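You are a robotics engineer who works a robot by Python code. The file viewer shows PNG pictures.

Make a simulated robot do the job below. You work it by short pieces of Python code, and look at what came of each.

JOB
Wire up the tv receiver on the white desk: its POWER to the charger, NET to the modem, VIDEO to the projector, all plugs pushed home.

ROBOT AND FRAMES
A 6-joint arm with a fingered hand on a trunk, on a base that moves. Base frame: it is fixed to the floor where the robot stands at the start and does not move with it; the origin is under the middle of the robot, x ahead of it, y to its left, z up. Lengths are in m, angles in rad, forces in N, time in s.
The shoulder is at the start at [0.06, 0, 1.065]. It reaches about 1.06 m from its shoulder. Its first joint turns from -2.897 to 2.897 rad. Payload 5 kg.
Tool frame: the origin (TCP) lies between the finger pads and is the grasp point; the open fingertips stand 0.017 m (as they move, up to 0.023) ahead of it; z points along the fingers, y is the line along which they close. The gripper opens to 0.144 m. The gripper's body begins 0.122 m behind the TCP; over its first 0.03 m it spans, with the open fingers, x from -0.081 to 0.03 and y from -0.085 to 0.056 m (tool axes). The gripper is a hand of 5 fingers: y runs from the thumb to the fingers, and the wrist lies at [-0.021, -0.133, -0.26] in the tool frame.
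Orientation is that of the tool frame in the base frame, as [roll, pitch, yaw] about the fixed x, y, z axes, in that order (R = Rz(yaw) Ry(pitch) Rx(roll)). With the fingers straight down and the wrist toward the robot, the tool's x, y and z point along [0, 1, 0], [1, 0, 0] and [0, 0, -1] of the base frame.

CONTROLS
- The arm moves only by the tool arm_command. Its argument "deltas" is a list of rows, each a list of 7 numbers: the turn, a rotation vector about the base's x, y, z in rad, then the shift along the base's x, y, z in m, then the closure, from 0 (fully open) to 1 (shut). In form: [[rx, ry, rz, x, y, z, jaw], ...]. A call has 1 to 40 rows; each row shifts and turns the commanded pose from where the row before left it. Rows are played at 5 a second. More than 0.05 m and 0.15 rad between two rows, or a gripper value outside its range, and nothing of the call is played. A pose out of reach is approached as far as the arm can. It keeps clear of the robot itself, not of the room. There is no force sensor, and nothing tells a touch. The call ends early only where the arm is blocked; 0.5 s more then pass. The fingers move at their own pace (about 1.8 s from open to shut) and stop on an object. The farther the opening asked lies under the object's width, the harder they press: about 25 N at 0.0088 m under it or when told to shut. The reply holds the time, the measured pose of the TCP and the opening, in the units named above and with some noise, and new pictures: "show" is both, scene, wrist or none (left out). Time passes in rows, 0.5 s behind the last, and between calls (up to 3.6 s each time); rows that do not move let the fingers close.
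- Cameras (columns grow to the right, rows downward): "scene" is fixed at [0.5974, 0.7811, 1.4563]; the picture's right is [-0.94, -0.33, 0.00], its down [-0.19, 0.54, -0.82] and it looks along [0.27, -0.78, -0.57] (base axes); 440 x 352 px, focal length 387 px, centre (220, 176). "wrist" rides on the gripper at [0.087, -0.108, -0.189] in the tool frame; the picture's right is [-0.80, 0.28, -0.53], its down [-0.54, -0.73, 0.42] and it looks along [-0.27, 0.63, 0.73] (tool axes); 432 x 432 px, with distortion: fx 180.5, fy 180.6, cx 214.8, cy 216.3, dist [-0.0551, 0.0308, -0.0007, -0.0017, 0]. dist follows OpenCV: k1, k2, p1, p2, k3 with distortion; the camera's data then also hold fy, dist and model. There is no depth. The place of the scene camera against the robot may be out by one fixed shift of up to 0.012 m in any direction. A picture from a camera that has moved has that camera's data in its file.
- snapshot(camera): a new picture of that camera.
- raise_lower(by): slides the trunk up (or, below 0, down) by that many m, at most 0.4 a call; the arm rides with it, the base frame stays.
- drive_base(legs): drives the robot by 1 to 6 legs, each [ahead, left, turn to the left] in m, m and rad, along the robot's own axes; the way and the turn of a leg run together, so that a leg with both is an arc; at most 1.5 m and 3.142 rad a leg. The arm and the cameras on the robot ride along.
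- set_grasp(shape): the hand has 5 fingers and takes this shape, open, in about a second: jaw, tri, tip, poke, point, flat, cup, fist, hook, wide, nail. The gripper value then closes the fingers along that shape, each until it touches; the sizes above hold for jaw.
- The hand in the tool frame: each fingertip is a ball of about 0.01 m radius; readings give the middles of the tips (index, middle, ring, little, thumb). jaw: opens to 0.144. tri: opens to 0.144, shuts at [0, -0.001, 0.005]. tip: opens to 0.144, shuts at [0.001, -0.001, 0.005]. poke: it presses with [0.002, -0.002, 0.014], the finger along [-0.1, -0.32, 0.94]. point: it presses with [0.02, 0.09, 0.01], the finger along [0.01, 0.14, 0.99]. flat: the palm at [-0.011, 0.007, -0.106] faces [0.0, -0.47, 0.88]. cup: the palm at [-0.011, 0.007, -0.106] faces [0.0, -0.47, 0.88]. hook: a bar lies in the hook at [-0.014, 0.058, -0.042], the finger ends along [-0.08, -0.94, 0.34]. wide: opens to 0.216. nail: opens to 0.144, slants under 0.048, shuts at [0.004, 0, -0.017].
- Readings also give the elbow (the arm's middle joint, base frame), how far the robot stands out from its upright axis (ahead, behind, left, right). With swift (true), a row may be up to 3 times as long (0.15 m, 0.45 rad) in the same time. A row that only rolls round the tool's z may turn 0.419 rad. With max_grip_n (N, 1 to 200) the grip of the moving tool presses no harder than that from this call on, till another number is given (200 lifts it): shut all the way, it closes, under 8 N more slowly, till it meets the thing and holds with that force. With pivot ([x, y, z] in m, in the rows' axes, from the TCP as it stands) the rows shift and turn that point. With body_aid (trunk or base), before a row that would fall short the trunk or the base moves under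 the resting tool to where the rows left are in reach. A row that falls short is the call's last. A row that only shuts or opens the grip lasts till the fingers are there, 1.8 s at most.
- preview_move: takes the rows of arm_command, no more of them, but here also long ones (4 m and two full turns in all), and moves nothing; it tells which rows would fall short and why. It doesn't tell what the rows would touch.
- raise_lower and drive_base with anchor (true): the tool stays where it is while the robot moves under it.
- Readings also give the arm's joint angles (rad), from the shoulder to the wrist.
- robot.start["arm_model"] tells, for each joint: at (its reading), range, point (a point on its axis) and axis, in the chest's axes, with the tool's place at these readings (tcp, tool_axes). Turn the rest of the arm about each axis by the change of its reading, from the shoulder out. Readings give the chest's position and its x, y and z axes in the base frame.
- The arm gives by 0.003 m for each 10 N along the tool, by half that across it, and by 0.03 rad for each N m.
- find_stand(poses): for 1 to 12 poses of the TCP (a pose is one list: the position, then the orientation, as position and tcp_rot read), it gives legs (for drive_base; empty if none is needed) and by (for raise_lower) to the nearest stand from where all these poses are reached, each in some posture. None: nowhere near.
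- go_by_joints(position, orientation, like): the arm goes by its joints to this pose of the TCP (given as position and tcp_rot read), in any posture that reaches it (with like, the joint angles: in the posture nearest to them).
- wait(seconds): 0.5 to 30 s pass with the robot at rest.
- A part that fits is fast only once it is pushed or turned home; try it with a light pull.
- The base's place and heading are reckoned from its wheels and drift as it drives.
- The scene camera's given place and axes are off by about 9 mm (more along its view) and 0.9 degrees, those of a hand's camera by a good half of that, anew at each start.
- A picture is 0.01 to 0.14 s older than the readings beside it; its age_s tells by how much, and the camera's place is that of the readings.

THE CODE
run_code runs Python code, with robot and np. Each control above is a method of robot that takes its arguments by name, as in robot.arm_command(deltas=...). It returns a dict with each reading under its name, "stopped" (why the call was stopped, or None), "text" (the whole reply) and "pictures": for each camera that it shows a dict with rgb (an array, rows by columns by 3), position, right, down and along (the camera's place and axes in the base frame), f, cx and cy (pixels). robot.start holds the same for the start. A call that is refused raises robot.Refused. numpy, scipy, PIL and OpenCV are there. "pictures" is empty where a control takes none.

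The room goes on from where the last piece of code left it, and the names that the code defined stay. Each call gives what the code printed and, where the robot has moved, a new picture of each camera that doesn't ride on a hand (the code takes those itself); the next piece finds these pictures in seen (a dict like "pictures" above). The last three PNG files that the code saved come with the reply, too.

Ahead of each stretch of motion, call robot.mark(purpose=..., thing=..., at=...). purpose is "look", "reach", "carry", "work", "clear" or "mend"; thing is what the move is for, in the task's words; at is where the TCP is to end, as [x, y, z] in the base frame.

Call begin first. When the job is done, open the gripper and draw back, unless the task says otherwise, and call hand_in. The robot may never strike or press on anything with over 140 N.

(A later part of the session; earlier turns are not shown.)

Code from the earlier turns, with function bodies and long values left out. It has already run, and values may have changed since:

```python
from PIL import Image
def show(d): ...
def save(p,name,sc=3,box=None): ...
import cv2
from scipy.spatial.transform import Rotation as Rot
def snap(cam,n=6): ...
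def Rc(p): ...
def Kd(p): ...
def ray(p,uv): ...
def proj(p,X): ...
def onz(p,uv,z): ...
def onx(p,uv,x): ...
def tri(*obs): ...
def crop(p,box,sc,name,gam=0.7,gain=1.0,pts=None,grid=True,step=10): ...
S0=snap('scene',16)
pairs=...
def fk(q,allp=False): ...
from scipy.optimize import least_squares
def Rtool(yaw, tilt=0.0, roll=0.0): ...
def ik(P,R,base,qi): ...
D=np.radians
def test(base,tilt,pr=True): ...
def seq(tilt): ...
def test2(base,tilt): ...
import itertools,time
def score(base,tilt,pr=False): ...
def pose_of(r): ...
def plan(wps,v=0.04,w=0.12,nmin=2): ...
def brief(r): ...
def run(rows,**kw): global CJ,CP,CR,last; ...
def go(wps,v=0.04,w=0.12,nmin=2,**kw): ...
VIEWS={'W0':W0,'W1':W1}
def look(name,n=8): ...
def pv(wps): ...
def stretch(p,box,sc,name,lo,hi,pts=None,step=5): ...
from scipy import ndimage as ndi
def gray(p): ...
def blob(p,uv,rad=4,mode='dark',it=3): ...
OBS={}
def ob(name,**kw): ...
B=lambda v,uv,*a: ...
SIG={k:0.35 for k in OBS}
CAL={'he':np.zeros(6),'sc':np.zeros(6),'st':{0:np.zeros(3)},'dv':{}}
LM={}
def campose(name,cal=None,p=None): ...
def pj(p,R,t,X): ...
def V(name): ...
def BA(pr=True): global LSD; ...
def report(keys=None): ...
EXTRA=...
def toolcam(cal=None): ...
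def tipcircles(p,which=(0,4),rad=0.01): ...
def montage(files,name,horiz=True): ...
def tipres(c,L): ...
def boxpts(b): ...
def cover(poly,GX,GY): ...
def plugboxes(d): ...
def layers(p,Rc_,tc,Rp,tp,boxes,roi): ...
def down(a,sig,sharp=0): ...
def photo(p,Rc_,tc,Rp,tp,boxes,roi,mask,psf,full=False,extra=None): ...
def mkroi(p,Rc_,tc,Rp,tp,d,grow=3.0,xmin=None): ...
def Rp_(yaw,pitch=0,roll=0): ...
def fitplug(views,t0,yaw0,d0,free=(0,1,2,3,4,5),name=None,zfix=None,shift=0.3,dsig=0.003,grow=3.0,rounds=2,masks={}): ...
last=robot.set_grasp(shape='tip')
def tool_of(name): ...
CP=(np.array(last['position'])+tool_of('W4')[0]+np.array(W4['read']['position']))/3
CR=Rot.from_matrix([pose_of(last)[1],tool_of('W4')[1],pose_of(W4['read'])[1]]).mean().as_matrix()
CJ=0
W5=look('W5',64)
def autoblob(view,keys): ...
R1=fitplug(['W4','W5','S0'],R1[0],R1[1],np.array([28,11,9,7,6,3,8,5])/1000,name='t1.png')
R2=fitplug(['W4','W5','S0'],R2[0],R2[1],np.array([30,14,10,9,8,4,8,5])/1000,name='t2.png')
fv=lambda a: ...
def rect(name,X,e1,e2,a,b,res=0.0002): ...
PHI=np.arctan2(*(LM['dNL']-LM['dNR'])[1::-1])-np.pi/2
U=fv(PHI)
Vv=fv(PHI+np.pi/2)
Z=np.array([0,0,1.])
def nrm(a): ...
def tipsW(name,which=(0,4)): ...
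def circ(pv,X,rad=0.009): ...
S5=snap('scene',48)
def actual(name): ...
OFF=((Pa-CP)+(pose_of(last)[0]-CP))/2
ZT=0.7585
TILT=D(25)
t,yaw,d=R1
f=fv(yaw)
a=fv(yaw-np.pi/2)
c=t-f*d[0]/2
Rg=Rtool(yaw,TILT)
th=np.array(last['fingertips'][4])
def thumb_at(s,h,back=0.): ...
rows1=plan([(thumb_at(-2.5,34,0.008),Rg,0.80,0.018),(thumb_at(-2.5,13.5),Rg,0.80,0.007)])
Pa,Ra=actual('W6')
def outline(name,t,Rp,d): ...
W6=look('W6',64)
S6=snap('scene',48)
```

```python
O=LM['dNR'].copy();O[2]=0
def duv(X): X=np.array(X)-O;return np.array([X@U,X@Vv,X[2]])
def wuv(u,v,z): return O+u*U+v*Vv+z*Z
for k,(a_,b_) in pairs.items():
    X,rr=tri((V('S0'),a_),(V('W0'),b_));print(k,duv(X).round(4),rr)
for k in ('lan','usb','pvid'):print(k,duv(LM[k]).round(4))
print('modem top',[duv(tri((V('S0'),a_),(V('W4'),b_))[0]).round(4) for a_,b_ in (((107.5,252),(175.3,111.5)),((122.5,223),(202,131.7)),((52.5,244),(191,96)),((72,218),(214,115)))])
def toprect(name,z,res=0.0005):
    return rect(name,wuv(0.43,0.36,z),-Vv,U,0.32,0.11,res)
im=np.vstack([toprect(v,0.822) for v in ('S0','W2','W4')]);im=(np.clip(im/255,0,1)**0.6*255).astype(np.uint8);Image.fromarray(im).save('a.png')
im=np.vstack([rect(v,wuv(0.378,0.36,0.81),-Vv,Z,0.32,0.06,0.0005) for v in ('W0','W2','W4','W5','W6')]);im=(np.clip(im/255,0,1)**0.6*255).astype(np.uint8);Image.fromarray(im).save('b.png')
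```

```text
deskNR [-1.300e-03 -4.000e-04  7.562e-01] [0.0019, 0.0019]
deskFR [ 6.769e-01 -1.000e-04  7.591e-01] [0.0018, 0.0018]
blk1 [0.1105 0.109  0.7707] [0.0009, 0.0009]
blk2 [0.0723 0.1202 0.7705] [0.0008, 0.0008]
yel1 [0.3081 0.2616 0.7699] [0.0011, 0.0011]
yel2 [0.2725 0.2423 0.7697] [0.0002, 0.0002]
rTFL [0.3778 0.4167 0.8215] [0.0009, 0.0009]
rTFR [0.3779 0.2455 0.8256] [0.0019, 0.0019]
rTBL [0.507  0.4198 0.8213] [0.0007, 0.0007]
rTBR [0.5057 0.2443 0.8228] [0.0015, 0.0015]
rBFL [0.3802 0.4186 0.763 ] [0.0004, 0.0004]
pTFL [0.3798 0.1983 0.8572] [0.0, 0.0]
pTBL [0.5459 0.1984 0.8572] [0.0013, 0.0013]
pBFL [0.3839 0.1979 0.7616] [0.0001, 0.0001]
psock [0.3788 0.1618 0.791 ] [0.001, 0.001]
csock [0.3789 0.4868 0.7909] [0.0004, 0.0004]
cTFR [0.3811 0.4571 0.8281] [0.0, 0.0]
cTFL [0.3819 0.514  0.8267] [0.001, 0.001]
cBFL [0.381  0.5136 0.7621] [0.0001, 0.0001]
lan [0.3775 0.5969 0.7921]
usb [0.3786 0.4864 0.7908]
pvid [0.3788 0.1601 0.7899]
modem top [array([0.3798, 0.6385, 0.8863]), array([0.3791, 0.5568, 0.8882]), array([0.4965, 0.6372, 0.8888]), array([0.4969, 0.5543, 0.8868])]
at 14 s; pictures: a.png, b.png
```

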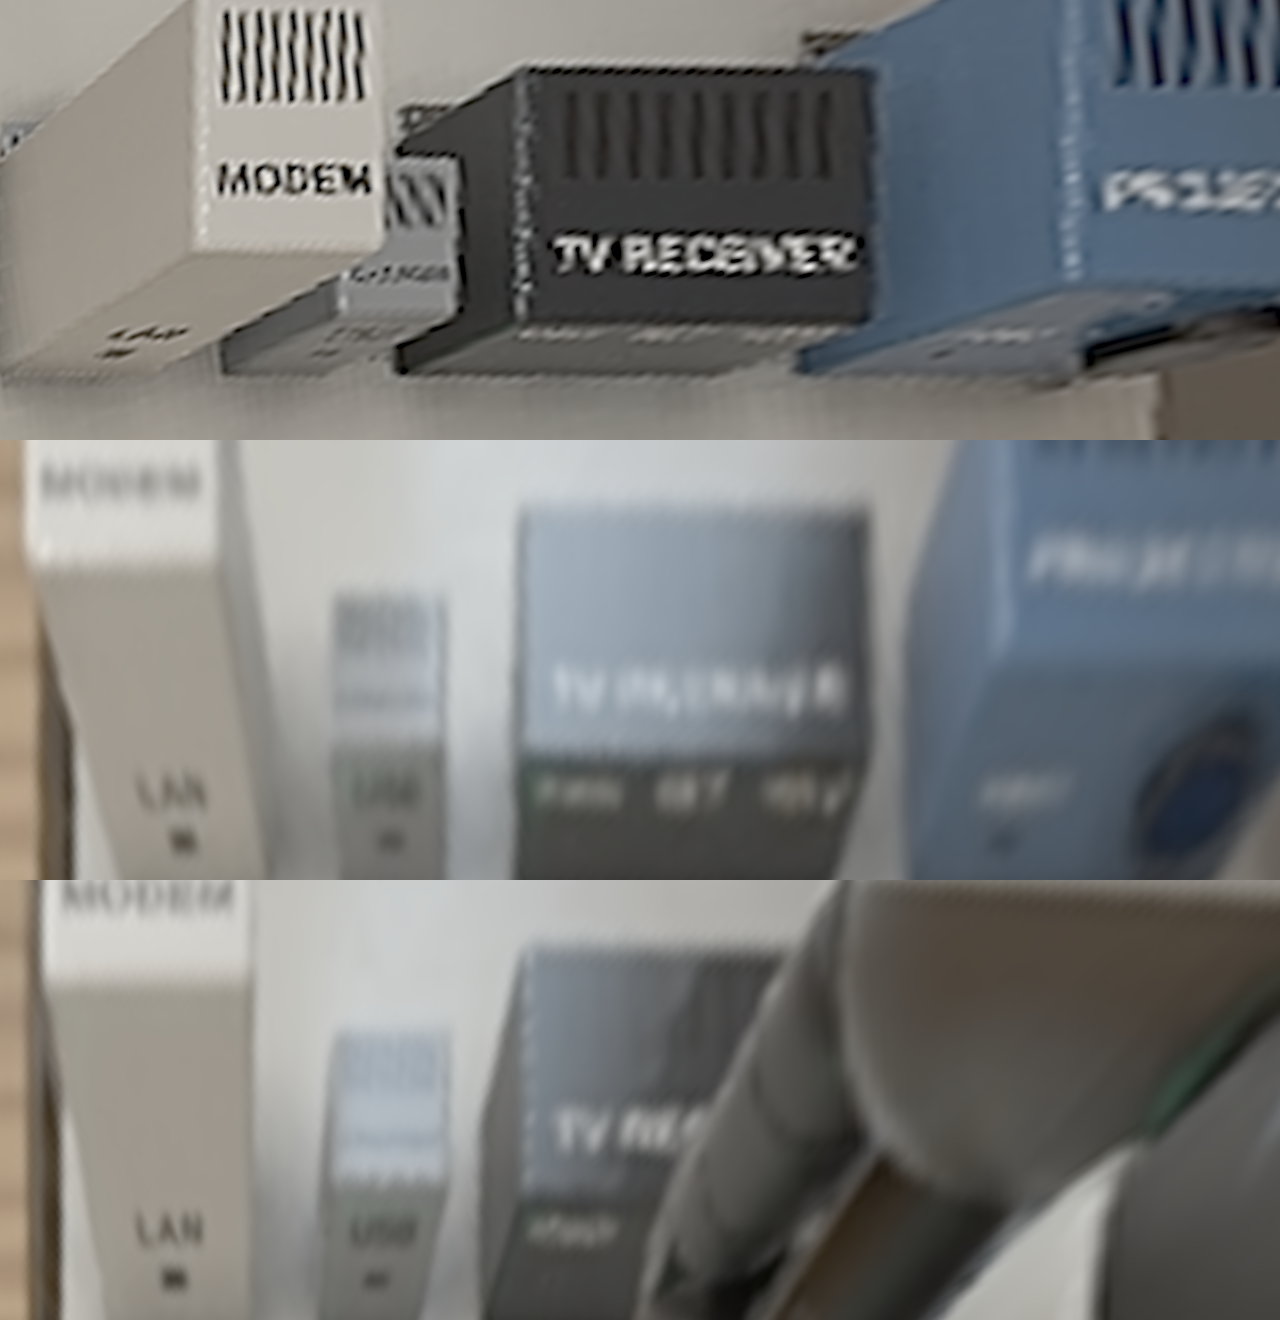

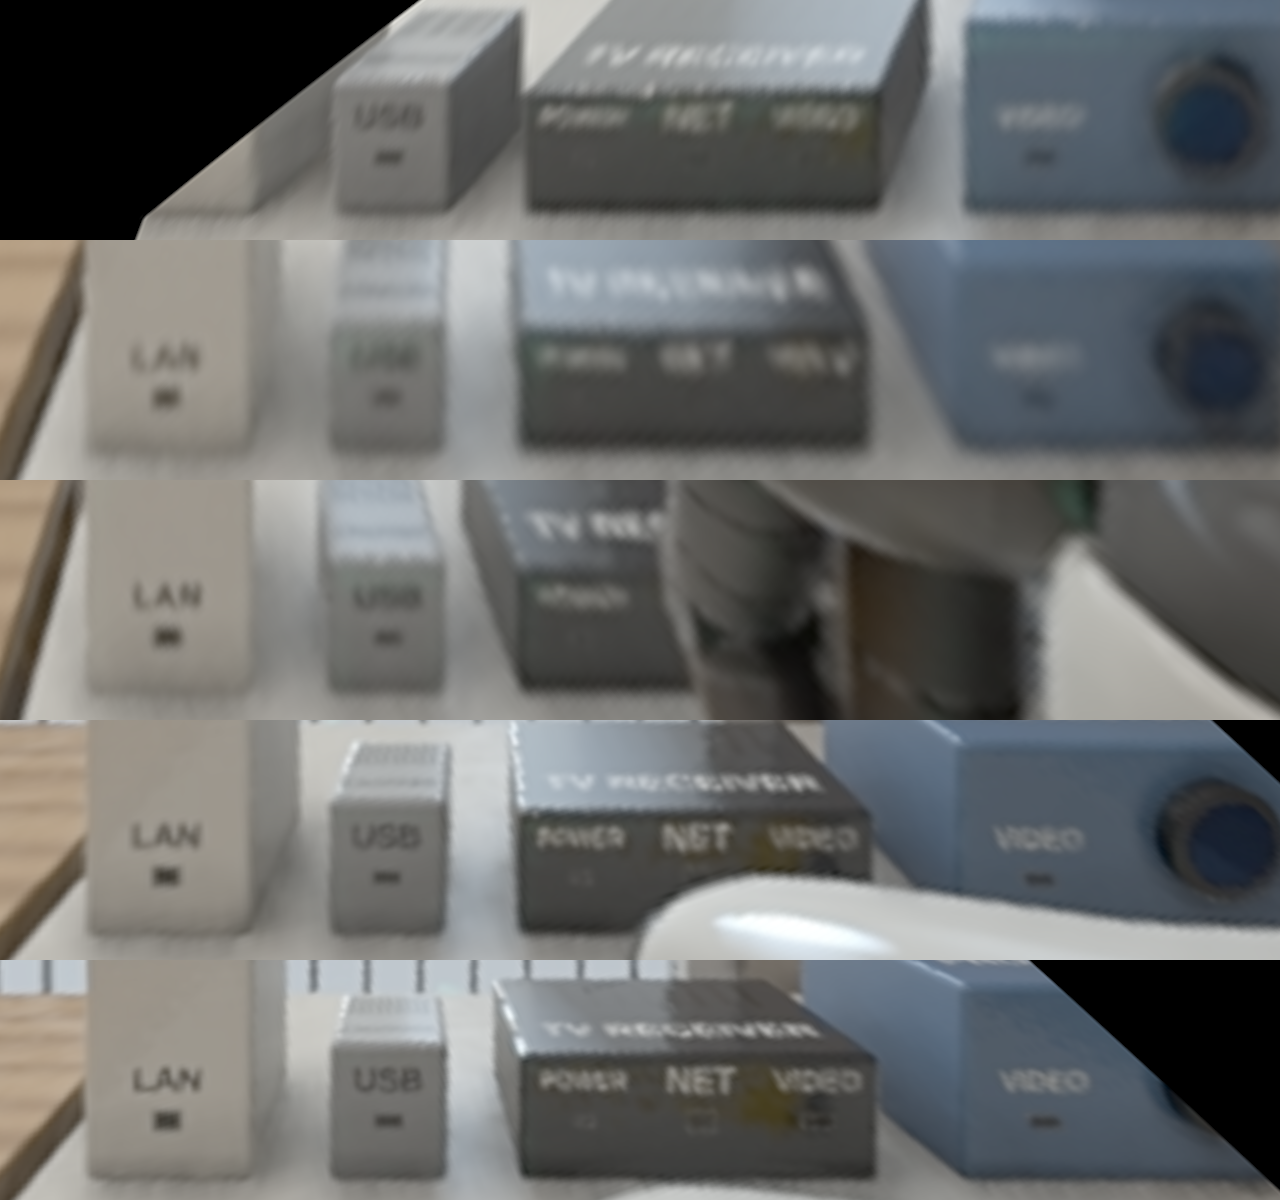

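```python
PATCH={}
def addp(n,u,v,z,a,b,top):
    PATCH[n]=dict(a=a,b=b,top=top,ref=None);LM[n]=wuv(u,v,z)
for n,v,a_,b_ in (('lanT',0.5965,0.023,0.012),('usbT',0.486,0.022,0.011),('powT',0.389,0.026,0.009),('netT',0.331,0.023,0.0095),('vidT',0.273,0.026,0.009),('pvidT',0.160,0.028,0.012)): addp(n,0.378,v,0.8115,a_,b_,False)
for n,v in (('lanS',0.5965),('usbS',0.486),('pvidS',0.160)): addp(n,0.378,v,0.791,0.014,0.010,False)
for n,v in (('recA',0.385),('recB',0.335),('recC',0.278)): addp(n,0.4125,v,0.823,0.026,0.018,True)
addp('recV1',0.470,0.38,0.823,0.026,0.03,True);addp('recV2',0.470,0.285,0.823,0.026,0.03,True)
addp('modT',0.409,0.597,0.8875,0.039,0.015,True);addp('modV',0.465,0.597,0.8875,0.038,0.026,True)
addp('chgT',0.397,0.486,0.827,0.025,0.009,True)
addp('prjA',0.423,0.155,0.857,0.035,0.02,True);addp('prjB',0.423,0.08,0.857,0.035,0.02,True);addp('prjV',0.497,0.155,0.857,0.035,0.04,True)
BOXES=[(0.378,0.497,0.555,0.638,0.75,0.8875),(0.378,0.452,0.457,0.515,0.75,0.827),(0.378,0.507,0.244,0.419,0.75,0.823),(0.378,0.546,0.03,0.198,0.75,0.857)]
HAND=np.array([(262,176),(275,163),(300,162),(335,180),(432,210),(432,400),(380,365),(325,285),(262,316),(240,315),(198,296),(194,275),(204,262),(208,240),(220,222),(240,194)],np.float32)
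HANDS={'W0':np.array([(262,172),(275,163),(300,162),(335,180),(432,210),(432,400),(380,365),(325,285),(262,316),(190,346),(176,335),(195,298),(230,262),(214,205),(240,186)],np.float32)}
def visible(v,X):
    p=VIEWS[v];R,t=campose(v)
    if (((X-t)@R)[:,2]<0.03).any(): return False
    uv=pj(p,R,t,X);h,w=p['rgb'].shape[:2];Xc=(X-t)@R
    if (uv<3).any() or (uv[:,0]>w-4).any() or (uv[:,1]>h-4).any() or (np.hypot(Xc[:,0],Xc[:,1])/Xc[:,2]>1.7).any(): return False
    if v[0]=='W':
        H=HANDS.get(v,HAND)
        if any(cv2.pointPolygonTest(H,(float(a),float(b)),False)>=0 for a,b in uv): return False
    o=duv(t)
    for x in X:
        e=duv(x)
        for b in BOXES:
            b=np.array(b).reshape(3,2)+np.array([0.004,-0.004]);dd=e-o
            t0=(b[:,0]-o)/dd;t1=(b[:,1]-o)/dd
            if np.minimum(t0,t1).max()<min(np.maximum(t0,t1).min(),0.97): return False
    return True
def paxes(n): return (-Vv,U,Z) if PATCH[n]['top'] else (-Vv,Z,-U)
def pgrid(n,k=4):
    e1,e2,_=paxes(n);P=PATCH[n];return np.array([LM[n]+e1*P['a']*s+e2*P['b']*t for s in np.linspace(-1,1,k) for t in np.linspace(-1,1,3)])
def pres(n,v):
    e1,e2,nn=paxes(n);R,t=campose(v)
    if (t-LM[n])@nn<=0: return 0
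    uv=pj(VIEWS[v],R,t,np.array([LM[n],LM[n]+0.001*e1,LM[n]+0.001*e2]));s=np.linalg.svd(uv[1:]-uv[0])[1];return s[1]*(1.2 if v[0]=='S' else 1)
def backp(v,uv,X,nn):
    p=VIEWS[v];R,t=campose(v);K,d=Kd(p)
    x=cv2.undistortPointsIter(uv.reshape(-1,1,2).astype(float),K,d,None,None,(3,20,1e-8))[:,0]
    w=np.c_[x,np.ones(len(x))]@R.T;return t+w*(((X-t)@nn)/(w@nn))[:,None]
def spl(v):
    p=VIEWS[v]
    if 'spl' not in p: p['spl']=ndi.spline_filter(p['rgb'].astype(float)[...,2] if False else p['rgb'].astype(float).mean(2),3)
    return p['spl']
def match(n,v,ref,search=2.0):
    e1,e2,nn=paxes(n);P=PATCH[n];p=VIEWS[v];R,t=campose(v);Rr,tr=campose(ref)
    X=backp(ref,np.array(OBS[n][ref][:2]),LM[n],nn)[0]
    c=pj(p,R,t,X)[0];uv=pj(p,R,t,pgrid(n)-LM[n]+X);m=7
    x0,y0=(uv.min(0)-m).astype(int);x1,y1=(uv.max(0)+m+1).astype(int)
    gx=x0+np.arange((x1-x0)*3)/3;gy=y0+np.arange((y1-y0)*3)/3;GX,GY=np.meshgrid(gx,gy)
    W=backp(v,np.c_[GX.ravel(),GY.ravel()],X,nn);ur=pj(VIEWS[ref],Rr,tr,W)
    T=ndi.map_coordinates(spl(ref),[ur[:,1],ur[:,0]],order=3,prefilter=False,mode='nearest').reshape(GX.shape)
    ins=((np.abs((W-X)@e1)<P['a'])&(np.abs((W-X)@e2)<P['b'])).reshape(GX.shape);iy,ix=np.nonzero(ins[::3,::3])
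    if len(ix)<14: return None
    best=None;G=gray(p);h,w=G.shape
    def ev(Tb,s,off):
        yy=np.clip(y0+iy+off[1],0,h-1);xx=np.clip(x0+ix+off[0],0,w-1);I=G[yy,xx]
        tv=ndi.map_coordinates(Tb,[(iy+off[1]-s[1])*3,(ix+off[0]-s[0])*3],order=1,mode='nearest')
        A=np.c_[tv,np.ones(len(tv)),ix-ix.mean(),iy-iy.mean()];co=np.linalg.lstsq(A,I,rcond=None)[0];r=A@co-I
        r0=I-A[:,1:]@np.linalg.lstsq(A[:,1:],I,rcond=None)[0]
        return r,(1-(r@r)/(r0@r0+1e-9))*np.sign(co[0])
    Tb=cv2.GaussianBlur(T,(0,0),1.2);cand=[(ev(Tb,(a,b),(int(round(a)),int(round(b))))[1],a,b) for a in np.arange(-search,search+.01,0.5) for b in np.arange(-search,search+.01,0.5)]
    _,a,b=max(cand);off=(int(round(a)),int(round(b)))
    for sg in (0.15,0.4,0.6,0.8):
        Tb=cv2.GaussianBlur(T,(0,0),sg*3);s=least_squares(lambda s:ev(Tb,s-10,off)[0],[a+10,b+10],diff_step=0.005,max_nfev=15)
        if best is None or s.cost<best[0].cost: best=(s,ev(Tb,s.x-10,off)[1])
    s,q=best;sd=np.sqrt(np.linalg.eigvalsh(np.linalg.pinv(s.jac.T@s.jac)*2*s.cost/max(len(ix)-6,1)).max())
    return c+s.x-10,q,np.hypot(2.0*sd,0.08 if v[0]=='W' else 0.15)
BAD=set()
def measure(views,names=None,search=2.0,pr=False,reref=False,qmin=0.7):
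    for n in names or PATCH:
        P=PATCH[n];vs=[v for v in views if (n,v) not in BAD and pres(n,v)>0.10 and visible(v,pgrid(n))]
        if P['ref'] is None:
            if not vs: continue
            P['ref']=max(vs,key=lambda v:pres(n,v));OBS[n]={P['ref']:(*proj(V(P['ref']),LM[n])[0],0.08)}
        out=[]
        for v in vs:
            if v==P['ref']: continue
            m=match(n,v,P['ref'],search);OBS[n].pop(v,None)
            if m is None: continue
            if m[1]>qmin and m[2]<0.6: OBS[n][v]=(*m[0],m[2])
            out.append('%s q%.2f s%.2f%s'%(v,m[1],m[2],'' if v in OBS[n] else ' X'))
        if pr: print(n,P['ref'],out)
ALLV=['S0','W0','W2','W3','W4','W5','W6']
t0=time.time();measure(ALLV,pr=True);print(time.time()-t0)
DVS=np.r_[[0.003]*3,[0.001]*3]
for k in ('lan','usb','pvid'): SIG[k]=0.3
BA();measure(ALLV,search=1.0);BA()
for k in PATCH: print(k,duv(LM[k]).round(4),{v:tuple((proj(V(v),LM[k])[0]-np.array(uv[:2])).round(2).tolist()) for v,uv in OBS.get(k,{}).items()})
```

```text
lanT W6 ['S0 q0.84 s0.21', 'W2 q0.94 s0.12', 'W3 q0.94 s0.13', 'W4 q0.92 s0.11', 'W5 q0.97 s0.09']
usbT W6 ['S0 q0.79 s0.22', 'W0 q0.96 s0.11', 'W2 q0.96 s0.14', 'W3 q0.94 s0.12', 'W4 q0.97 s0.11', 'W5 q0.94 s0.09']
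powT W6 ['S0 q0.75 s0.33', 'W0 q0.94 s0.16', 'W2 q0.90 s0.22', 'W3 q0.69 s0.44 X', 'W4 q0.91 s0.18', 'W5 q0.85 s0.15']
netT W6 ['S0 q0.77 s0.29', 'W0 q0.93 s0.15', 'W2 q0.91 s0.17', 'W5 q0.93 s0.11']
vidT W6 ['S0 q0.63 s0.33 X', 'W0 q0.91 s0.22', 'W2 q0.69 s0.46 X', 'W5 q0.94 s0.11']
pvidT W6 ['S0 q0.90 s0.20', 'W0 q0.96 s0.11', 'W2 q0.95 s0.23', 'W5 q0.94 s0.10']
lanS W6 ['S0 q0.93 s0.26', 'W2 q0.99 s0.09', 'W3 q0.99 s0.10', 'W4 q0.99 s0.09', 'W5 q1.00 s0.09']
usbS W6 ['S0 q0.94 s0.26', 'W0 q0.99 s0.10', 'W2 q0.99 s0.10', 'W3 q0.99 s0.11', 'W4 q0.99 s0.10', 'W5 q1.00 s0.09']
pvidS W6 ['W0 q0.98 s0.12', 'W2 q0.98 s0.14', 'W5 q0.98 s0.11']
recA S0 ['W0 q0.91 s0.12', 'W2 q0.91 s0.12', 'W3 q0.94 s0.12', 'W4 q0.93 s0.11', 'W5 q0.91 s0.11', 'W6 q0.86 s0.13']
recB S0 ['W0 q0.75 s0.22', 'W2 q0.83 s0.29', 'W5 q0.70 s0.24 X', 'W6 q0.72 s0.24']
recC S0 ['W0 q0.84 s0.17', 'W2 q0.86 s0.20', 'W5 q0.84 s0.18', 'W6 q0.86 s0.18']
recV1 S0 ['W0 q0.48 s0.44 X', 'W2 q0.94 s0.21', 'W3 q0.47 s0.20 X', 'W4 q0.93 s0.19', 'W5 q0.44 s0.66 X', 'W6 q0.62 s0.44 X']
recV2 S0 ['W0 q0.86 s0.23', 'W2 q0.77 s0.37', 'W5 q0.69 s0.39 X', 'W6 q0.71 s0.25']
modT S0 ['W2 q0.92 s0.10', 'W3 q0.89 s0.12', 'W4 q0.87 s0.11', 'W5 q0.54 s0.22 X', 'W6 q0.16 s0.51 X']
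modV S0 ['W2 q0.94 s0.12', 'W3 q0.89 s0.12', 'W4 q0.93 s0.12', 'W5 q0.25 s0.58 X', 'W6 q0.17 s0.69 X']
chgT S0 ['W0 q0.26 s0.50 X', 'W2 q0.71 s0.37', 'W3 q0.77 s0.14', 'W4 q0.52 s0.28 X', 'W5 q0.68 s0.23 X', 'W6 q0.54 s0.33 X']
prjA S0 ['W0 q0.67 s0.23 X', 'W2 q0.88 s0.17', 'W5 q0.78 s0.19']
prjB S0 ['W0 q0.68 s0.25 X', 'W2 q0.81 s0.22']
prjV S0 ['W0 q0.64 s0.29 X', 'W2 q0.84 s0.18', 'W5 q0.93 s0.12']
13.048971176147461
cost 76.35060732196175 n 372
he [0.4 3.1 5.5 1.1 3.5 1.4] +- [3.  2.8 3.9 1.2 1.1 1.5]
sc [17.9 -0.8  7.6 -5.2  6.1 -6.2]
st {0: array([-1.9, -2.8,  4.5])}
dv W0 [ 1.3  1.4  0.5 -0.1  0.3 -0. ]
dv W2 [-0.2 -2.   0.   0.  -0.3  0.2]
dv W3 [-1.1  0.1 -0.8 -0.  -0.2 -0.2]
dv W4 [-0.6  0.4  0.3 -0.4  0.5  0.2]
dv W5 [-0.9  1.3 -0.9 -0.2 -0.3 -0.1]
dv W6 [ 1.5 -1.1  0.5  0.8  0.1 -0.1]
cost 31.522925057376284 n 370
he [0.1 2.9 6.1 1.1 3.6 1.6] +- [3.  2.8 3.9 1.2 1.1 1.5]
sc [17.3 -0.6  7.1 -4.5  6.5 -6.6]
st {0: array([-2.2, -2.2,  4.3])}
dv W0 [ 1.   1.4  0.6 -0.   0.3 -0. ]
dv W2 [-0.4 -2.  -0.3 -0.  -0.3  0.2]
dv W3 [-0.8  0.3 -0.8 -0.1 -0.3 -0.1]
dv W4 [-0.3  0.6  0.8 -0.3  0.4  0.2]
dv W5 [-1.   1.3 -1.  -0.3 -0.3 -0.1]
dv W6 [ 1.4 -1.1  0.3  0.9  0.2 -0.1]
lanT [0.3784 0.5962 0.8118] {'W6': (-0.02, 0.02), 'S0': (0.06, 0.04), 'W2': (0.02, -0.05), 'W3': (-0.01, 0.01), 'W4': (0.01, -0.0), 'W5': (0.02, -0.02)}
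usbT [0.3775 0.4858 0.812 ] {'W6': (0.02, 0.01), 'S0': (0.07, -0.25), 'W0': (-0.01, 0.01), 'W2': (0.05, -0.01), 'W3': (-0.11, -0.09), 'W4': (0.01, -0.09), 'W5': (-0.03, 0.04)}
powT [0.377  0.3894 0.8121] {'W6': (-0.01, -0.04), 'S0': (0.08, 0.19), 'W0': (0.07, 0.0), 'W2': (-0.09, -0.0), 'W3': (0.09, 0.31), 'W4': (-0.09, 0.07), 'W5': (0.05, 0.05)}
netT [0.3765 0.3317 0.812 ] {'W6': (0.0, 0.01), 'S0': (-0.05, 0.36), 'W0': (0.02, -0.14), 'W2': (-0.01, -0.0), 'W5': (0.04, 0.01)}
vidT [0.3763 0.2742 0.812 ] {'W6': (-0.02, 0.0), 'W0': (-0.03, -0.06), 'W2': (0.16, 0.05), 'W5': (0.05, 0.0)}
pvidT [0.3756 0.1622 0.812 ] {'W6': (0.0, 0.0), 'S0': (-0.03, -0.08), 'W0': (-0.04, 0.04), 'W2': (0.14, 0.17), 'W5': (-0.02, -0.03)}
lanS [0.378  0.5961 0.7916] {'W6': (0.03, -0.01), 'S0': (0.02, -0.02), 'W2': (0.01, -0.0), 'W3': (-0.0, -0.01), 'W4': (-0.0, -0.02), 'W5': (-0.03, 0.03)}
usbS [0.3775 0.4859 0.7915] {'W6': (0.01, 0.01), 'S0': (0.03, 0.01), 'W0': (0.0, 0.01), 'W2': (-0.04, 0.05), 'W3': (-0.0, -0.0), 'W4': (-0.01, -0.03), 'W5': (0.01, -0.03)}
pvidS [0.3755 0.1624 0.7917] {'W6': (0.0, 0.01), 'W0': (-0.01, 0.03), 'W2': (-0.02, -0.03), 'W5': (0.01, -0.02)}
recA [0.4107 0.3853 0.8232] {'S0': (-0.01, 0.03), 'W0': (-0.03, -0.02), 'W2': (-0.01, 0.06), 'W3': (0.03, -0.03), 'W4': (0.05, 0.04), 'W5': (0.02, 0.0), 'W6': (0.0, -0.03)}
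recB [0.4103 0.3356 0.8234] {'S0': (-0.01, 0.01), 'W0': (-0.08, -0.01), 'W2': (-0.13, 0.15), 'W5': (0.0, -0.02), 'W6': (0.15, 0.02)}
recC [0.41   0.2785 0.8231] {'S0': (0.02, 0.01), 'W0': (0.06, 0.08), 'W2': (0.07, -0.02), 'W5': (0.02, -0.03), 'W6': (-0.06, -0.07)}
recV1 [0.4689 0.3786 0.8217] {'S0': (0.01, 0.02), 'W2': (0.58, -0.3)}
recV2 [0.4681 0.284  0.8219] {'S0': (0.0, 0.02)}
modT [0.4087 0.5971 0.8886] {'S0': (-0.03, -0.06), 'W2': (-0.03, 0.03), 'W3': (-0.08, 0.02), 'W4': (-0.06, 0.05)}
modV [0.4643 0.5972 0.8885] {'S0': (0.0, 0.0), 'W2': (0.02, -0.02), 'W3': (-0.02, -0.01), 'W4': (0.0, 0.01)}
chgT [0.3943 0.4894 0.8305] {'S0': (0.01, 0.02), 'W2': (-0.44, -0.53), 'W3': (0.5, 0.09)}
prjA [0.4196 0.1566 0.8578] {'S0': (0.0, -0.08), 'W2': (-0.01, 0.14), 'W5': (-0.25, 0.04)}
prjB [0.4187 0.0835 0.8583] {'S0': (-0.0, 0.0), 'W0': (-0.06, -0.04), 'W2': (0.07, 0.07)}
prjV [0.4931 0.1573 0.8577] {'S0': (-0.0, 0.02), 'W2': (-0.02, -0.08), 'W5': (0.03, 0.01)}
at 14 s; pictures: none, as the robot has not moved
```

```python
for k in ('recV1','recV2','chgT'):
    OBS.pop(k,None);PATCH[k]['ref']=None;PATCH[k]['off']=True
PN=[k for k in PATCH if not PATCH[k].get('off')]
FRONT=['lanT','usbT','powT','netT','vidT','pvidT','lanS','usbS','pvidS']
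def planar(c,L):
    X=np.array([L[k] for k in FRONT]);v=(X-O)@Vv;u=(X-O)@U;A=np.c_[np.ones(len(v)),v];r=u-A@np.linalg.lstsq(A,u,rcond=None)[0]
    return np.r_[r/0.0002,np.array([L['lanS'][2]-L['usbS'][2],L['pvidS'][2]-L['usbS'][2],L['recA'][2]-L['recC'][2],L['modT'][2]-L['modV'][2],L['prjA'][2]-L['prjV'][2]])/0.0003]
EXTRA.append(planar)
for k in ('lan','usb','pvid'): OBS.pop(k)
BA()
def reframe():
    global PHI,U,Vv,O
    X=np.array([LM[k] for k in FRONT]);c=X.mean(0);d=np.linalg.svd((X-c)[:,:2])[2][0];d=d*np.sign(d[1])
    PHI=np.arctan2(d[1],d[0])-np.pi/2;U=fv(PHI);Vv=fv(PHI+np.pi/2);O=LM['usbS']-0.486*Vv;O=O+U*((c-O)@U-0.378);O[2]=0
reframe();print(np.degrees(PHI))
def handmask(poly):
    m=np.ones((432,432),np.uint8);cv2.fillPoly(m,[np.array(poly,np.int32)],0);return m.astype(float)
m6=handmask([(196,268),(230,262),(240,300),(224,300),(210,295),(201,291),(196,284)])
R2b=fitplug(['W4','W5','W6','S0'],R2[0],R2[1],R2[2],name='a.png',masks={'W6':m6},shift=1.0,rounds=3)
print(actual('W6'),tipsW('W6'))
```

```text
cost 21.572373597317103 n 338
he [-0.1  3.3  6.   1.   3.6  1.7] +- [2.8 1.8 3.8 1.1 1.1 1.5]
sc [17.9 -1.9  7.1 -5.   6.2 -6.7]
st {0: array([-2.4, -2.6,  4.4])}
dv W0 [ 1.   1.5  0.5  0.   0.3 -0.1]
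dv W2 [-0.1 -1.9 -0.3 -0.  -0.3  0.3]
dv W3 [-0.8  0.3 -0.9 -0.1 -0.2 -0.2]
dv W4 [-0.2  0.5  0.7 -0.3  0.4  0.2]
dv W5 [-1.1  1.2 -0.9 -0.3 -0.3 -0.1]
dv W6 [ 1.2 -1.2  0.3  0.9  0.2 -0.1]
10.36087809595422
front [0.6643 0.154  0.7631] yaw 101.7 dims mm [26.9 10.6 15.4  8.   4.4 14.3  8.   5. ] bottom 0.7554 shifts [[1.14, 1.75], [1.3, 1.76], [1.72, 2.54], [1.16, -1.81]] cost 774.8 sd [0.19 0.28 0.78 0.06 0.12 0.1  0.38 0.1  0.08 0.5 ]
(array([0.71399708, 0.1449266 , 0.77789443]), array([[-0.16834298,  0.98216532, -0.08373727],
       [ 0.89014685,  0.18796165,  0.4151012 ],
       [ 0.4234374 , -0.0046591 , -0.90591339]])) [[0.73616966 0.15091791 0.7731291 ]
 [0.68775565 0.14274109 0.7752769 ]]
at 14 s; pictures: a.png
```

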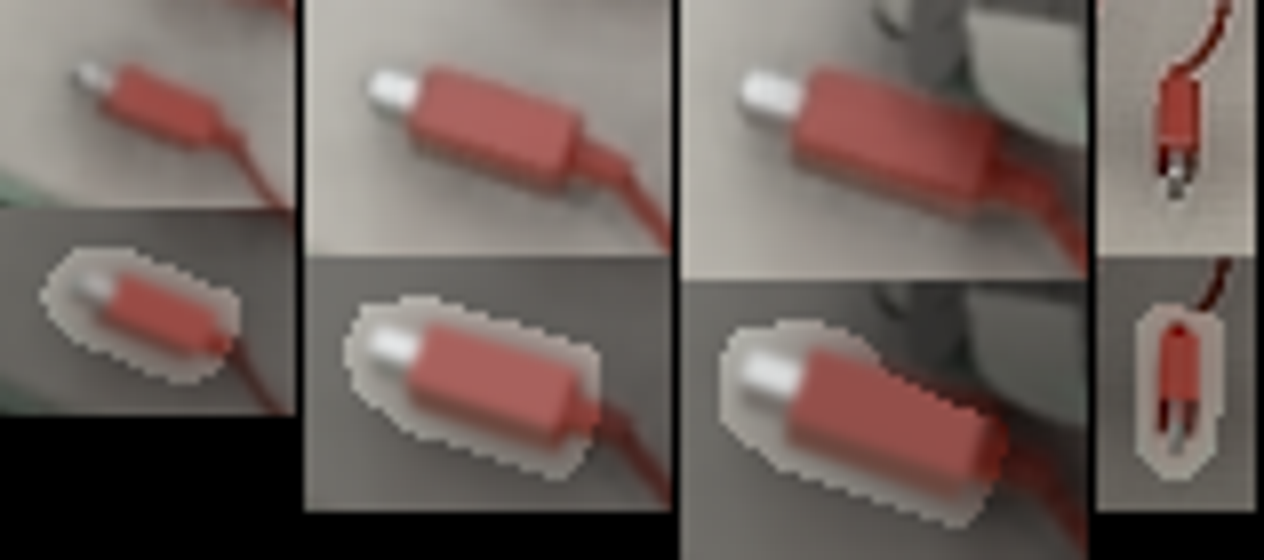

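```python
sh={'W4':(1.14,1.75),'W5':(1.3,1.76),'W6':(1.72,2.54),'S0':(1.16,-1.81)}
cen=R2b[0]-fv(R2b[1])*0.01
OBS['red2c']={v:(*(proj(V(v),cen)[0]+np.array(s)),0.15 if v!='S0' else 0.25) for v,s in sh.items()};LM.pop('red2c',None)
print(tri(*[(V(v),uv[:2]) for v,uv in OBS['red2c'].items()]))
BA();reframe();report(['red2c','red1','red2','usbS','dNL','dNR','yel1','blk1'])
print(actual('W6')[0],actual('W5')[0])
def tipsA(name,which=(0,4)):
    P,R=actual(name);return np.array(VIEWS[name]['read']['fingertips'])[list(which)]@R.T+P
print(tipsA('W6'))
crop(S6,(245,238,290,265),22,'t1.png',gam=0.6,pts=circ(V('S0'),tipsA('W6')),step=5)
crop(S5,(250,215,295,242),22,'t2.png',gam=0.6,pts=circ(V('S0'),tipsA('W5')),step=5);montage(['t1.png','t2.png'],'a.png',False)
```

```text
(array([0.66426231, 0.14071205, 0.76612539]), [0.0003, 0.0002, 0.0002, 0.0003])
Traceback (most recent call last):
  File "code33", line 6, in <module>
    BA();reframe();report(['red2c','red1','red2','usbS','dNL','dNR','yel1','blk1'])
    ~~^^
  File "code18", line 43, in BA
    if k not in LM: LM[k]=tri(*[(V(v),uv) for v,uv in OBS[k].items()])[0]
                          ~~~^^^^^^^^^^^^^^^^^^^^^^^^^^^^^^^^^^^^^^^^^
  File "code2", line 31, in tri
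    o,v=ray(p,uv);M=np.eye(3)-np.outer(v,v);A+=M;b+=M@o;rs.append((o,M))
        ~~~^^^^^^
  File "code2", line 18, in ray
    x=cv2.undistortPointsIter(np.array([[uv]],float),K,d,None,None,(cv2.TERM_CRITERIA_COUNT|cv2.TERM_CRITERIA_EPS,50,1e-9))[0,0]
      ~~~~~~~~~~~~~~~~~~~~~~~^^^^^^^^^^^^^^^^^^^^^^^^^^^^^^^^^^^^^^^^^^^^^^^^^^^^^^^^^^^^^^^^^^^^^^^^^^^^^^^^^^^^^^^^^^^^^^
cv2.error: OpenCV(4.12.0) /io/opencv/modules/calib3d/src/undistort.dispatch.cpp:538: error: (-215:Assertion failed) npoints >= 0 && src.isContinuous() && (depth == CV_32F || depth == CV_64F) in function 'undistortPoints'
at 14 s; pictures: none, as the robot has not moved
```

```python
LM['red2c']=np.array([0.66426,0.14071,0.76613])
BA();reframe();report(['red2c','red1','red2','usbS','dNL','dNR','yel1','blk1'])
print(actual('W6')[0],actual('W5')[0])
def tipsA(name,which=(0,4)):
    P,R=actual(name);return np.array(VIEWS[name]['read']['fingertips'])[list(which)]@R.T+P
print(tipsA('W6'))
crop(S6,(245,238,290,265),22,'t1.png',gam=0.6,pts=circ(V('S0'),tipsA('W6')),step=5)
crop(S5,(250,215,295,242),22,'t2.png',gam=0.6,pts=circ(V('S0'),tipsA('W5')),step=5);montage(['t1.png','t2.png'],'a.png',False)
```

```text
cost 22.506435141267087 n 346
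he [-0.1  3.2  5.9  1.1  3.5  1.6] +- [2.7 1.8 3.8 1.1 1.1 1.4]
sc [18.2 -2.3  7.4 -5.8  6.4 -6.3]
st {0: array([-2.6, -2.7,  4.3])}
dv W0 [ 0.9  1.3  0.5 -0.   0.2 -0. ]
dv W2 [-0.1 -2.1 -0.2 -0.  -0.3  0.3]
dv W3 [-0.8  0.3 -0.9 -0.1 -0.2 -0.2]
dv W4 [-0.2  0.5  0.6 -0.2  0.4  0.1]
dv W5 [-1.   1.  -0.9 -0.5 -0.3 -0.1]
dv W6 [ 1.2 -0.7  0.5  1.   0.2  0. ]
red2c [0.6642 0.1408 0.766 ] [1.3 0.9 2.3] {'W4': (0.0, -0.1), 'W5': (-0.1, 0.1), 'W6': (0.1, -0.0), 'S0': (0.1, 0.1)}
red1 [0.7042 0.1449 0.7655] [1.5 1.  2.4] {'W2': (0.1, -0.2), 'W3': (0.1, 0.1), 'W4': (0.0, -0.0), 'S0': (0.2, -0.1), 'W5': (-0.1, -0.1)}
red2 [0.666  0.1333 0.7669] [1.4 1.  2.6] {'W2': (0.5, -0.0), 'W3': (0.1, 0.1), 'W4': (0.1, 0.1), 'S0': (-0.3, 0.4), 'W5': (-0.3, 0.1)}
usbS [1.0116 0.2106 0.7915] [2.2 1.4 2.2] {'W6': (-0.0, 0.0), 'S0': (0.0, 0.0), 'W0': (0.0, 0.0), 'W2': (-0.0, 0.0), 'W3': (0.0, 0.0), 'W4': (-0.0, -0.0), 'W5': (0.0, -0.0)}
dNL [0.6061 0.3194 0.7561] [1.7 1.6 2.8] {'W2': (-0.0, 0.4), 'W3': (-0.2, -0.3), 'W4': (-0.2, 0.3), 'S0': (-0.6, -0.3)}
dNR [ 0.7276 -0.3369  0.756 ] [2.7 3.1 2.9] {'W0': (0.8, -0.9), 'W3': (-0.5, -0.2), 'W4': (0.0, 0.9), 'S0': (-0.1, 0.3)}
yel1 [ 0.9823 -0.0242  0.7651] [2.4 1.8 2.4] {'W0': (0.1, -0.4), 'W2': (0.0, 0.0), 'W3': (-0.3, 0.2), 'S0': (-0.0, -0.2)}
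blk1 [ 0.8158 -0.2114  0.7664] [2.2 1.9 2.4] {'W0': (0.0, 0.0), 'S0': (-0.0, 0.1)}
[0.71398673 0.14488076 0.77796943] [0.71093195 0.10524045 0.81548314]
[[0.73665433 0.15132343 0.77296421]
 [0.68825495 0.14306016 0.77511098]]
at 14 s; pictures: a.png
```

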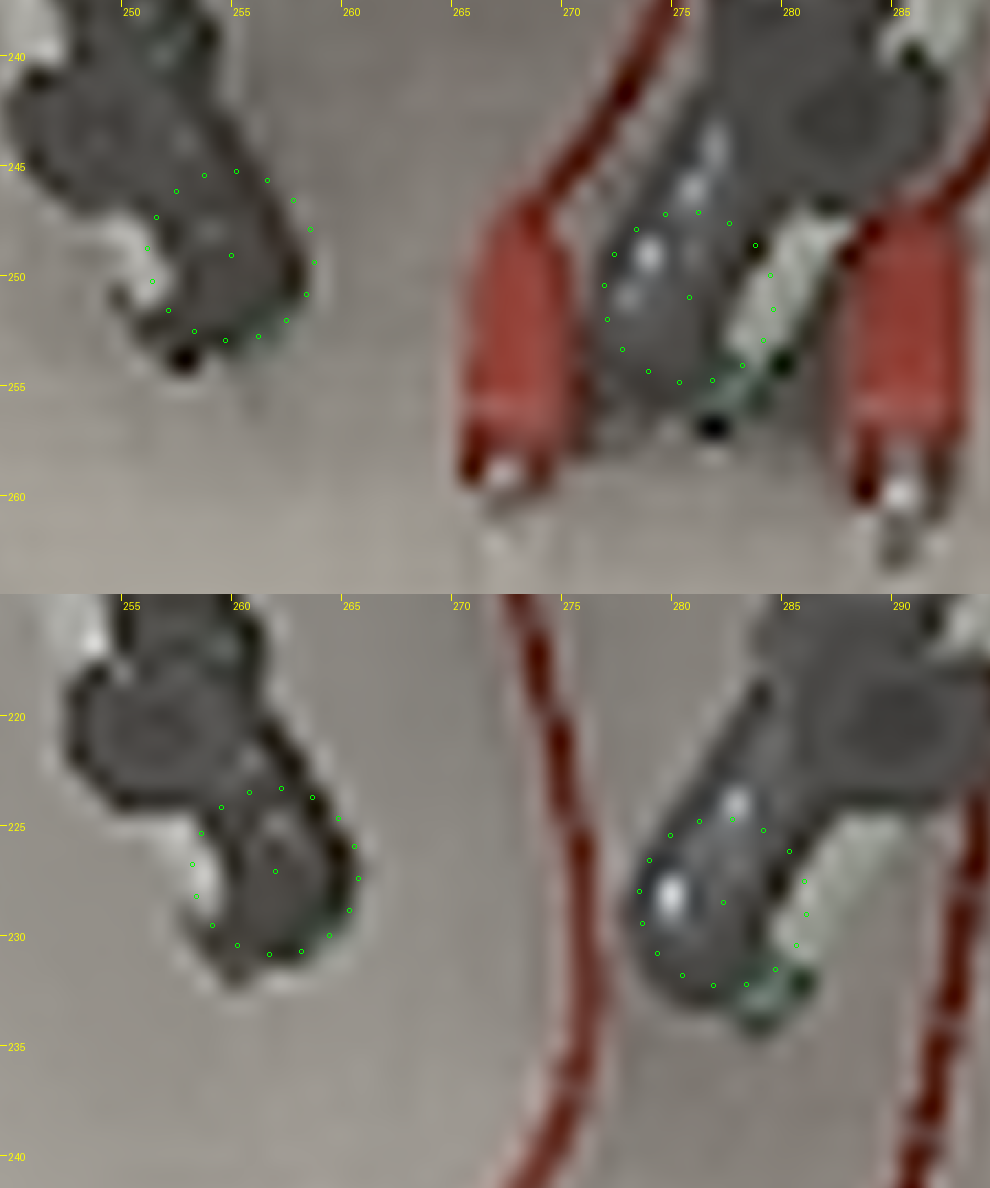

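```python
ZT=0.7583
m61=handmask([(196,278),(198,268),(204,265),(212,265),(216,267),(235,266),(240,300),(200,295)])
m6s=np.ones((352,440));m6s[:,271:]=0
R1b=fitplug(['W6','S6'],R1[0]+0.002*U,R1[1],np.array([27,9.8,12,6,2.5,8.3,8,5])/1000,free=(0,1,3),name='a.png',masks={'W6':m61,'S6':m6s},zfix=ZT,rounds=3,shift=0.15)
t,yaw,d=R1b;Rp=Rp_(yaw)
print('tips in plug frame (mm)',((tipsA('W6')-t)@Rp*1000).round(1))
R1a=fitplug(['W5','S5'],R1[0],R1[1],R1b[2],free=(0,1,3),zfix=ZT,shift=0.15)
```

```text
front [0.7027 0.1616 0.7643] yaw 100.8 dims mm [27.4  9.7 12.   5.8  2.5  8.3  8.   5. ] bottom 0.7583 shifts [[0.11, 0.07], [-0.11, 0.1]] cost 133.9 sd [0.17 0.18 1.   0.13 0.34 0.17 0.16]
tips in plug frame (mm) [[-16.5 -31.4   8.7]
 [-15.5  17.7  10.8]]
front [0.7013 0.161  0.7643] yaw 101.0 dims mm [26.9  9.6 12.   5.1  2.5  8.3  8.   5. ] bottom 0.7583 shifts [[-0.03, 0.02], [0.02, -0.02]] cost 194.2 sd [0.18 0.2  1.   0.07 0.18 0.12 0.21]
at 14 s; pictures: a.png
```

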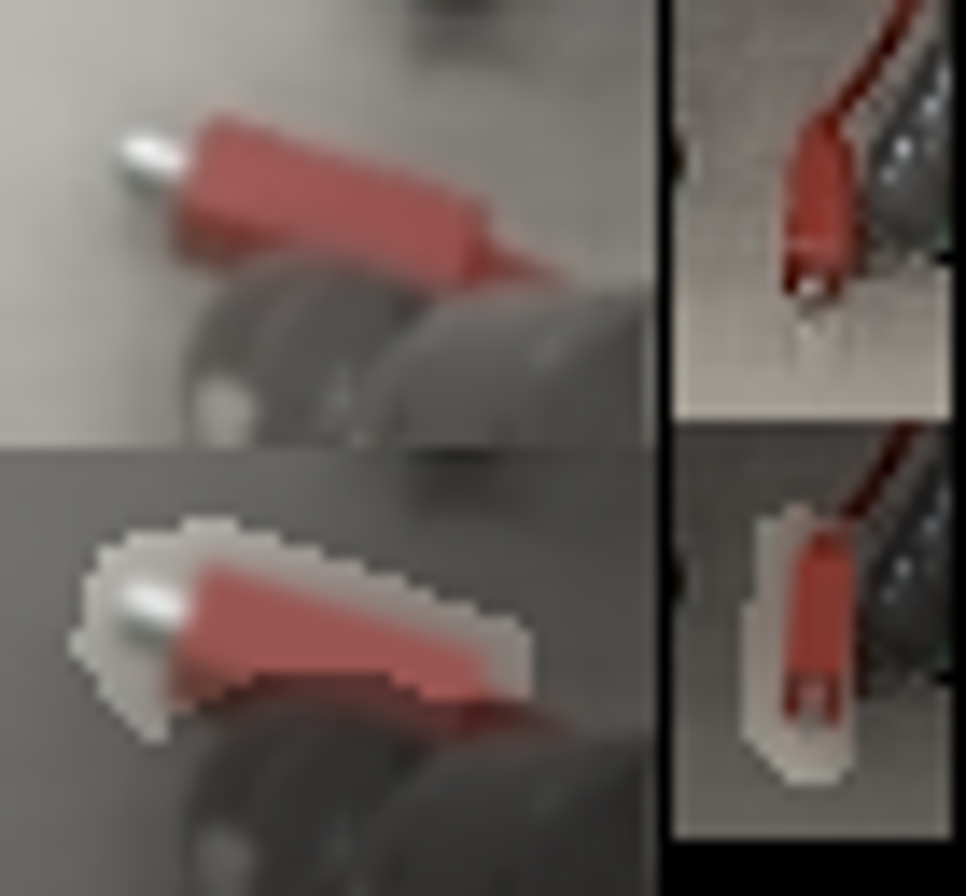

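```python
t,yaw,d=R1b;f=fv(yaw);a=fv(yaw-np.pi/2)
P6,R6=actual('W6')
OFF=np.array([0.0001,0.0002,0.0004])
def rel(s,h):  # TCP command for the thumb ball at lateral s (from the near face), height h
    return P6+a*(s+12.85)/1000+Z*(h-16.8)/1000-OFF+f*0.001
robot.mark(purpose='work',thing='POWER lead plug (tip it flat)',at=rel(4.5,21.3).tolist())
path=[(-12,17.0),(-9.8,17.4),(-7.8,18.7),(-5.8,20.0),(-3.5,21.0),(-1,21.6),(1.8,21.8),(4.5,21.3)]
def rows_to(pts,jaws=None,R=None):
    P0=CP.copy();rows=[]
    for i,P in enumerate(pts):
        rows.append([0,0,0,*(P-P0),CJ if jaws is None else jaws[i]]);P0=P
    return rows
r=run(rows_to([rel(*p) for p in path]))
W7=look('W7',24);S7=snap('scene',24);VIEWS['S7']=S7
crop(S7,(238,228,298,270),18,'a.png',gam=0.6,step=5)
crop(W7,(175,228,245,315),12,'b.png',gam=0.6,step=5)
```

```text
t 16.3 stop None pos [0.7311 0.1489 0.7821] err mm [ 0.4 -0.   0. ] rot err [ 0.0025  0.001  -0.002 ] open 0.0284
  idx [-0.0002, 0.0235, 0.0053] thumb [-0.0006, -0.0262, 0.0034] q [0.426, 0.023, 0.0, 2.288, 0.927, 0.782, -1.367] chest [0.2008, 0.0796, 0.9025]
at 16 s; pictures: scene, a.png, b.png
```

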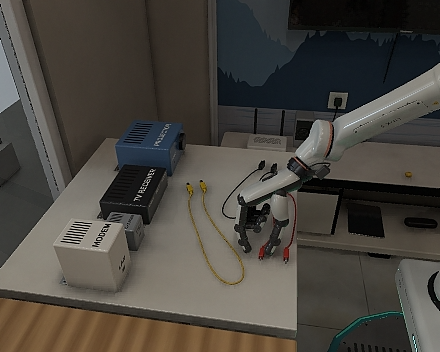

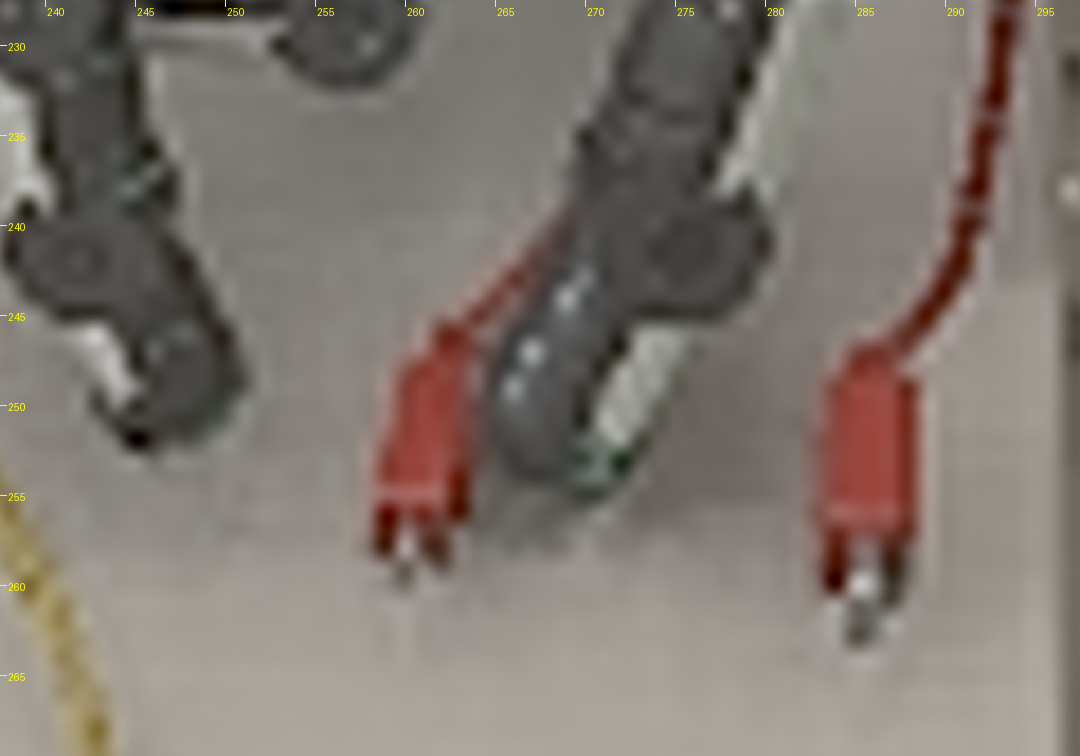

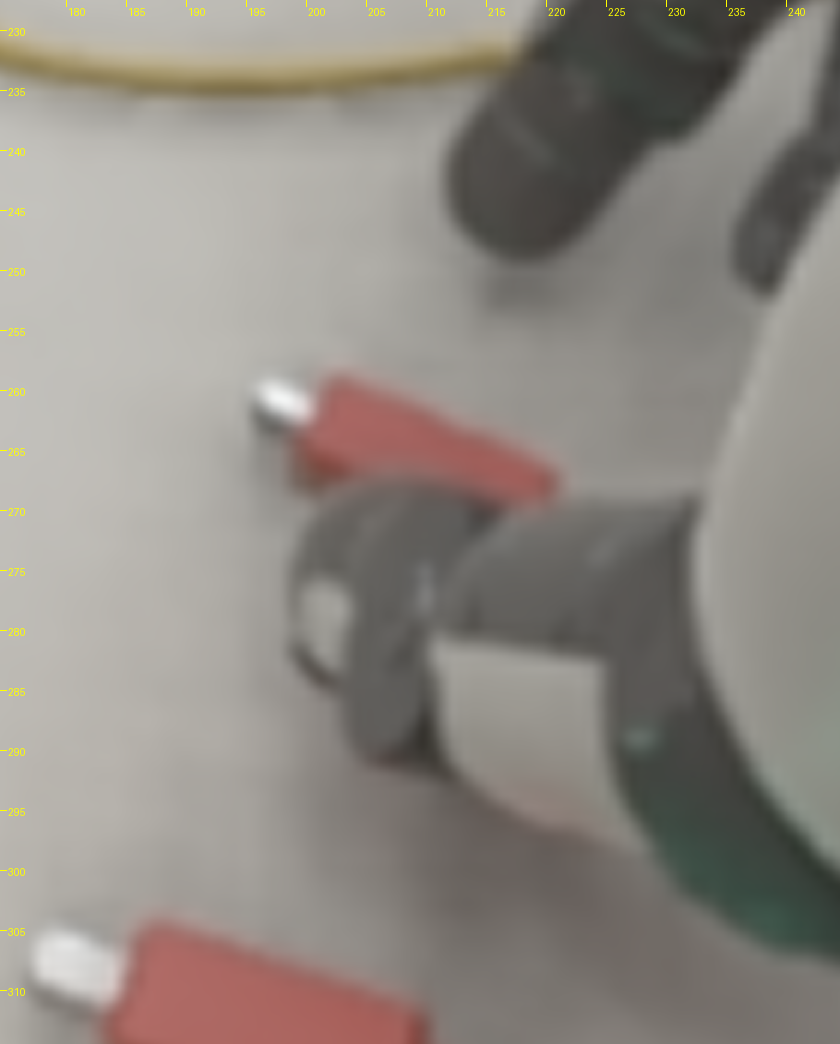

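```python
def register(v,pr=True):
    measure([v],names=PN,search=2.0);BA(False);measure([v],names=PN,search=0.5);BA(False);reframe()
    n=[k for k in OBS if v in OBS[k]]
    res=np.array([proj(V(v),LM[k])[0]-np.array(OBS[k][v][:2]) for k in n])
    P,R=actual(v)
    if pr: print(v,'n',len(n),'rms',np.sqrt((res**2).mean()).round(3),'dv',(CAL['dv'][v]*1000).round(1),'TCP',P.round(4),'vs cmd',((P-CP)*1000).round(1),Rot.from_matrix(R@CR.T).as_rotvec().round(4))
t0=time.time();register('W7');print(time.time()-t0)
m7s=np.ones((352,440));m7s[:256,264:]=0
R1c=fitplug(['W7','S7'],R1b[0]+0.017*U,D(93),R1b[2],free=(),name='a.png',masks={'W7':m61,'S7':m7s},zfix=ZT,rounds=3,shift=0.15)
t,yaw,d=R1c;Rp=Rp_(yaw)
print('tips in plug frame (mm)',((tipsA('W7')-t)@Rp*1000).round(1))
S7=snap('scene',64);VIEWS['S7']=S7
crop(S7,(254,238,280,264),40,'b.png',gam=0.6,step=2,pts=np.vstack([circ(V('S0'),tipsA('W7'),0.0103),outline('S0',t,Rp,d)]))
```

```text
W7 n 12 rms 0.057 dv [ 1.   0.8  0.4  0.2 -0.2 -0.3] TCP [0.7308 0.1491 0.7821] vs cmd [ 0.1  0.2 -0. ] [ 0.0011  0.0018 -0.0026]
8.121996641159058
front [0.7203 0.1636 0.7643] yaw 94.6 dims mm [27.4  9.7 12.   5.8  2.5  8.3  8.   5. ] bottom 0.7583 shifts [[0.08, -0.1], [0.15, 0.13]] cost 99.3 sd [0.16 0.19 1.   0.16]
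tips in plug frame (mm) [[-10.7 -32.5  12.8]
 [-17.2  16.8  14.5]]
at 16 s; pictures: a.png, b.png
```

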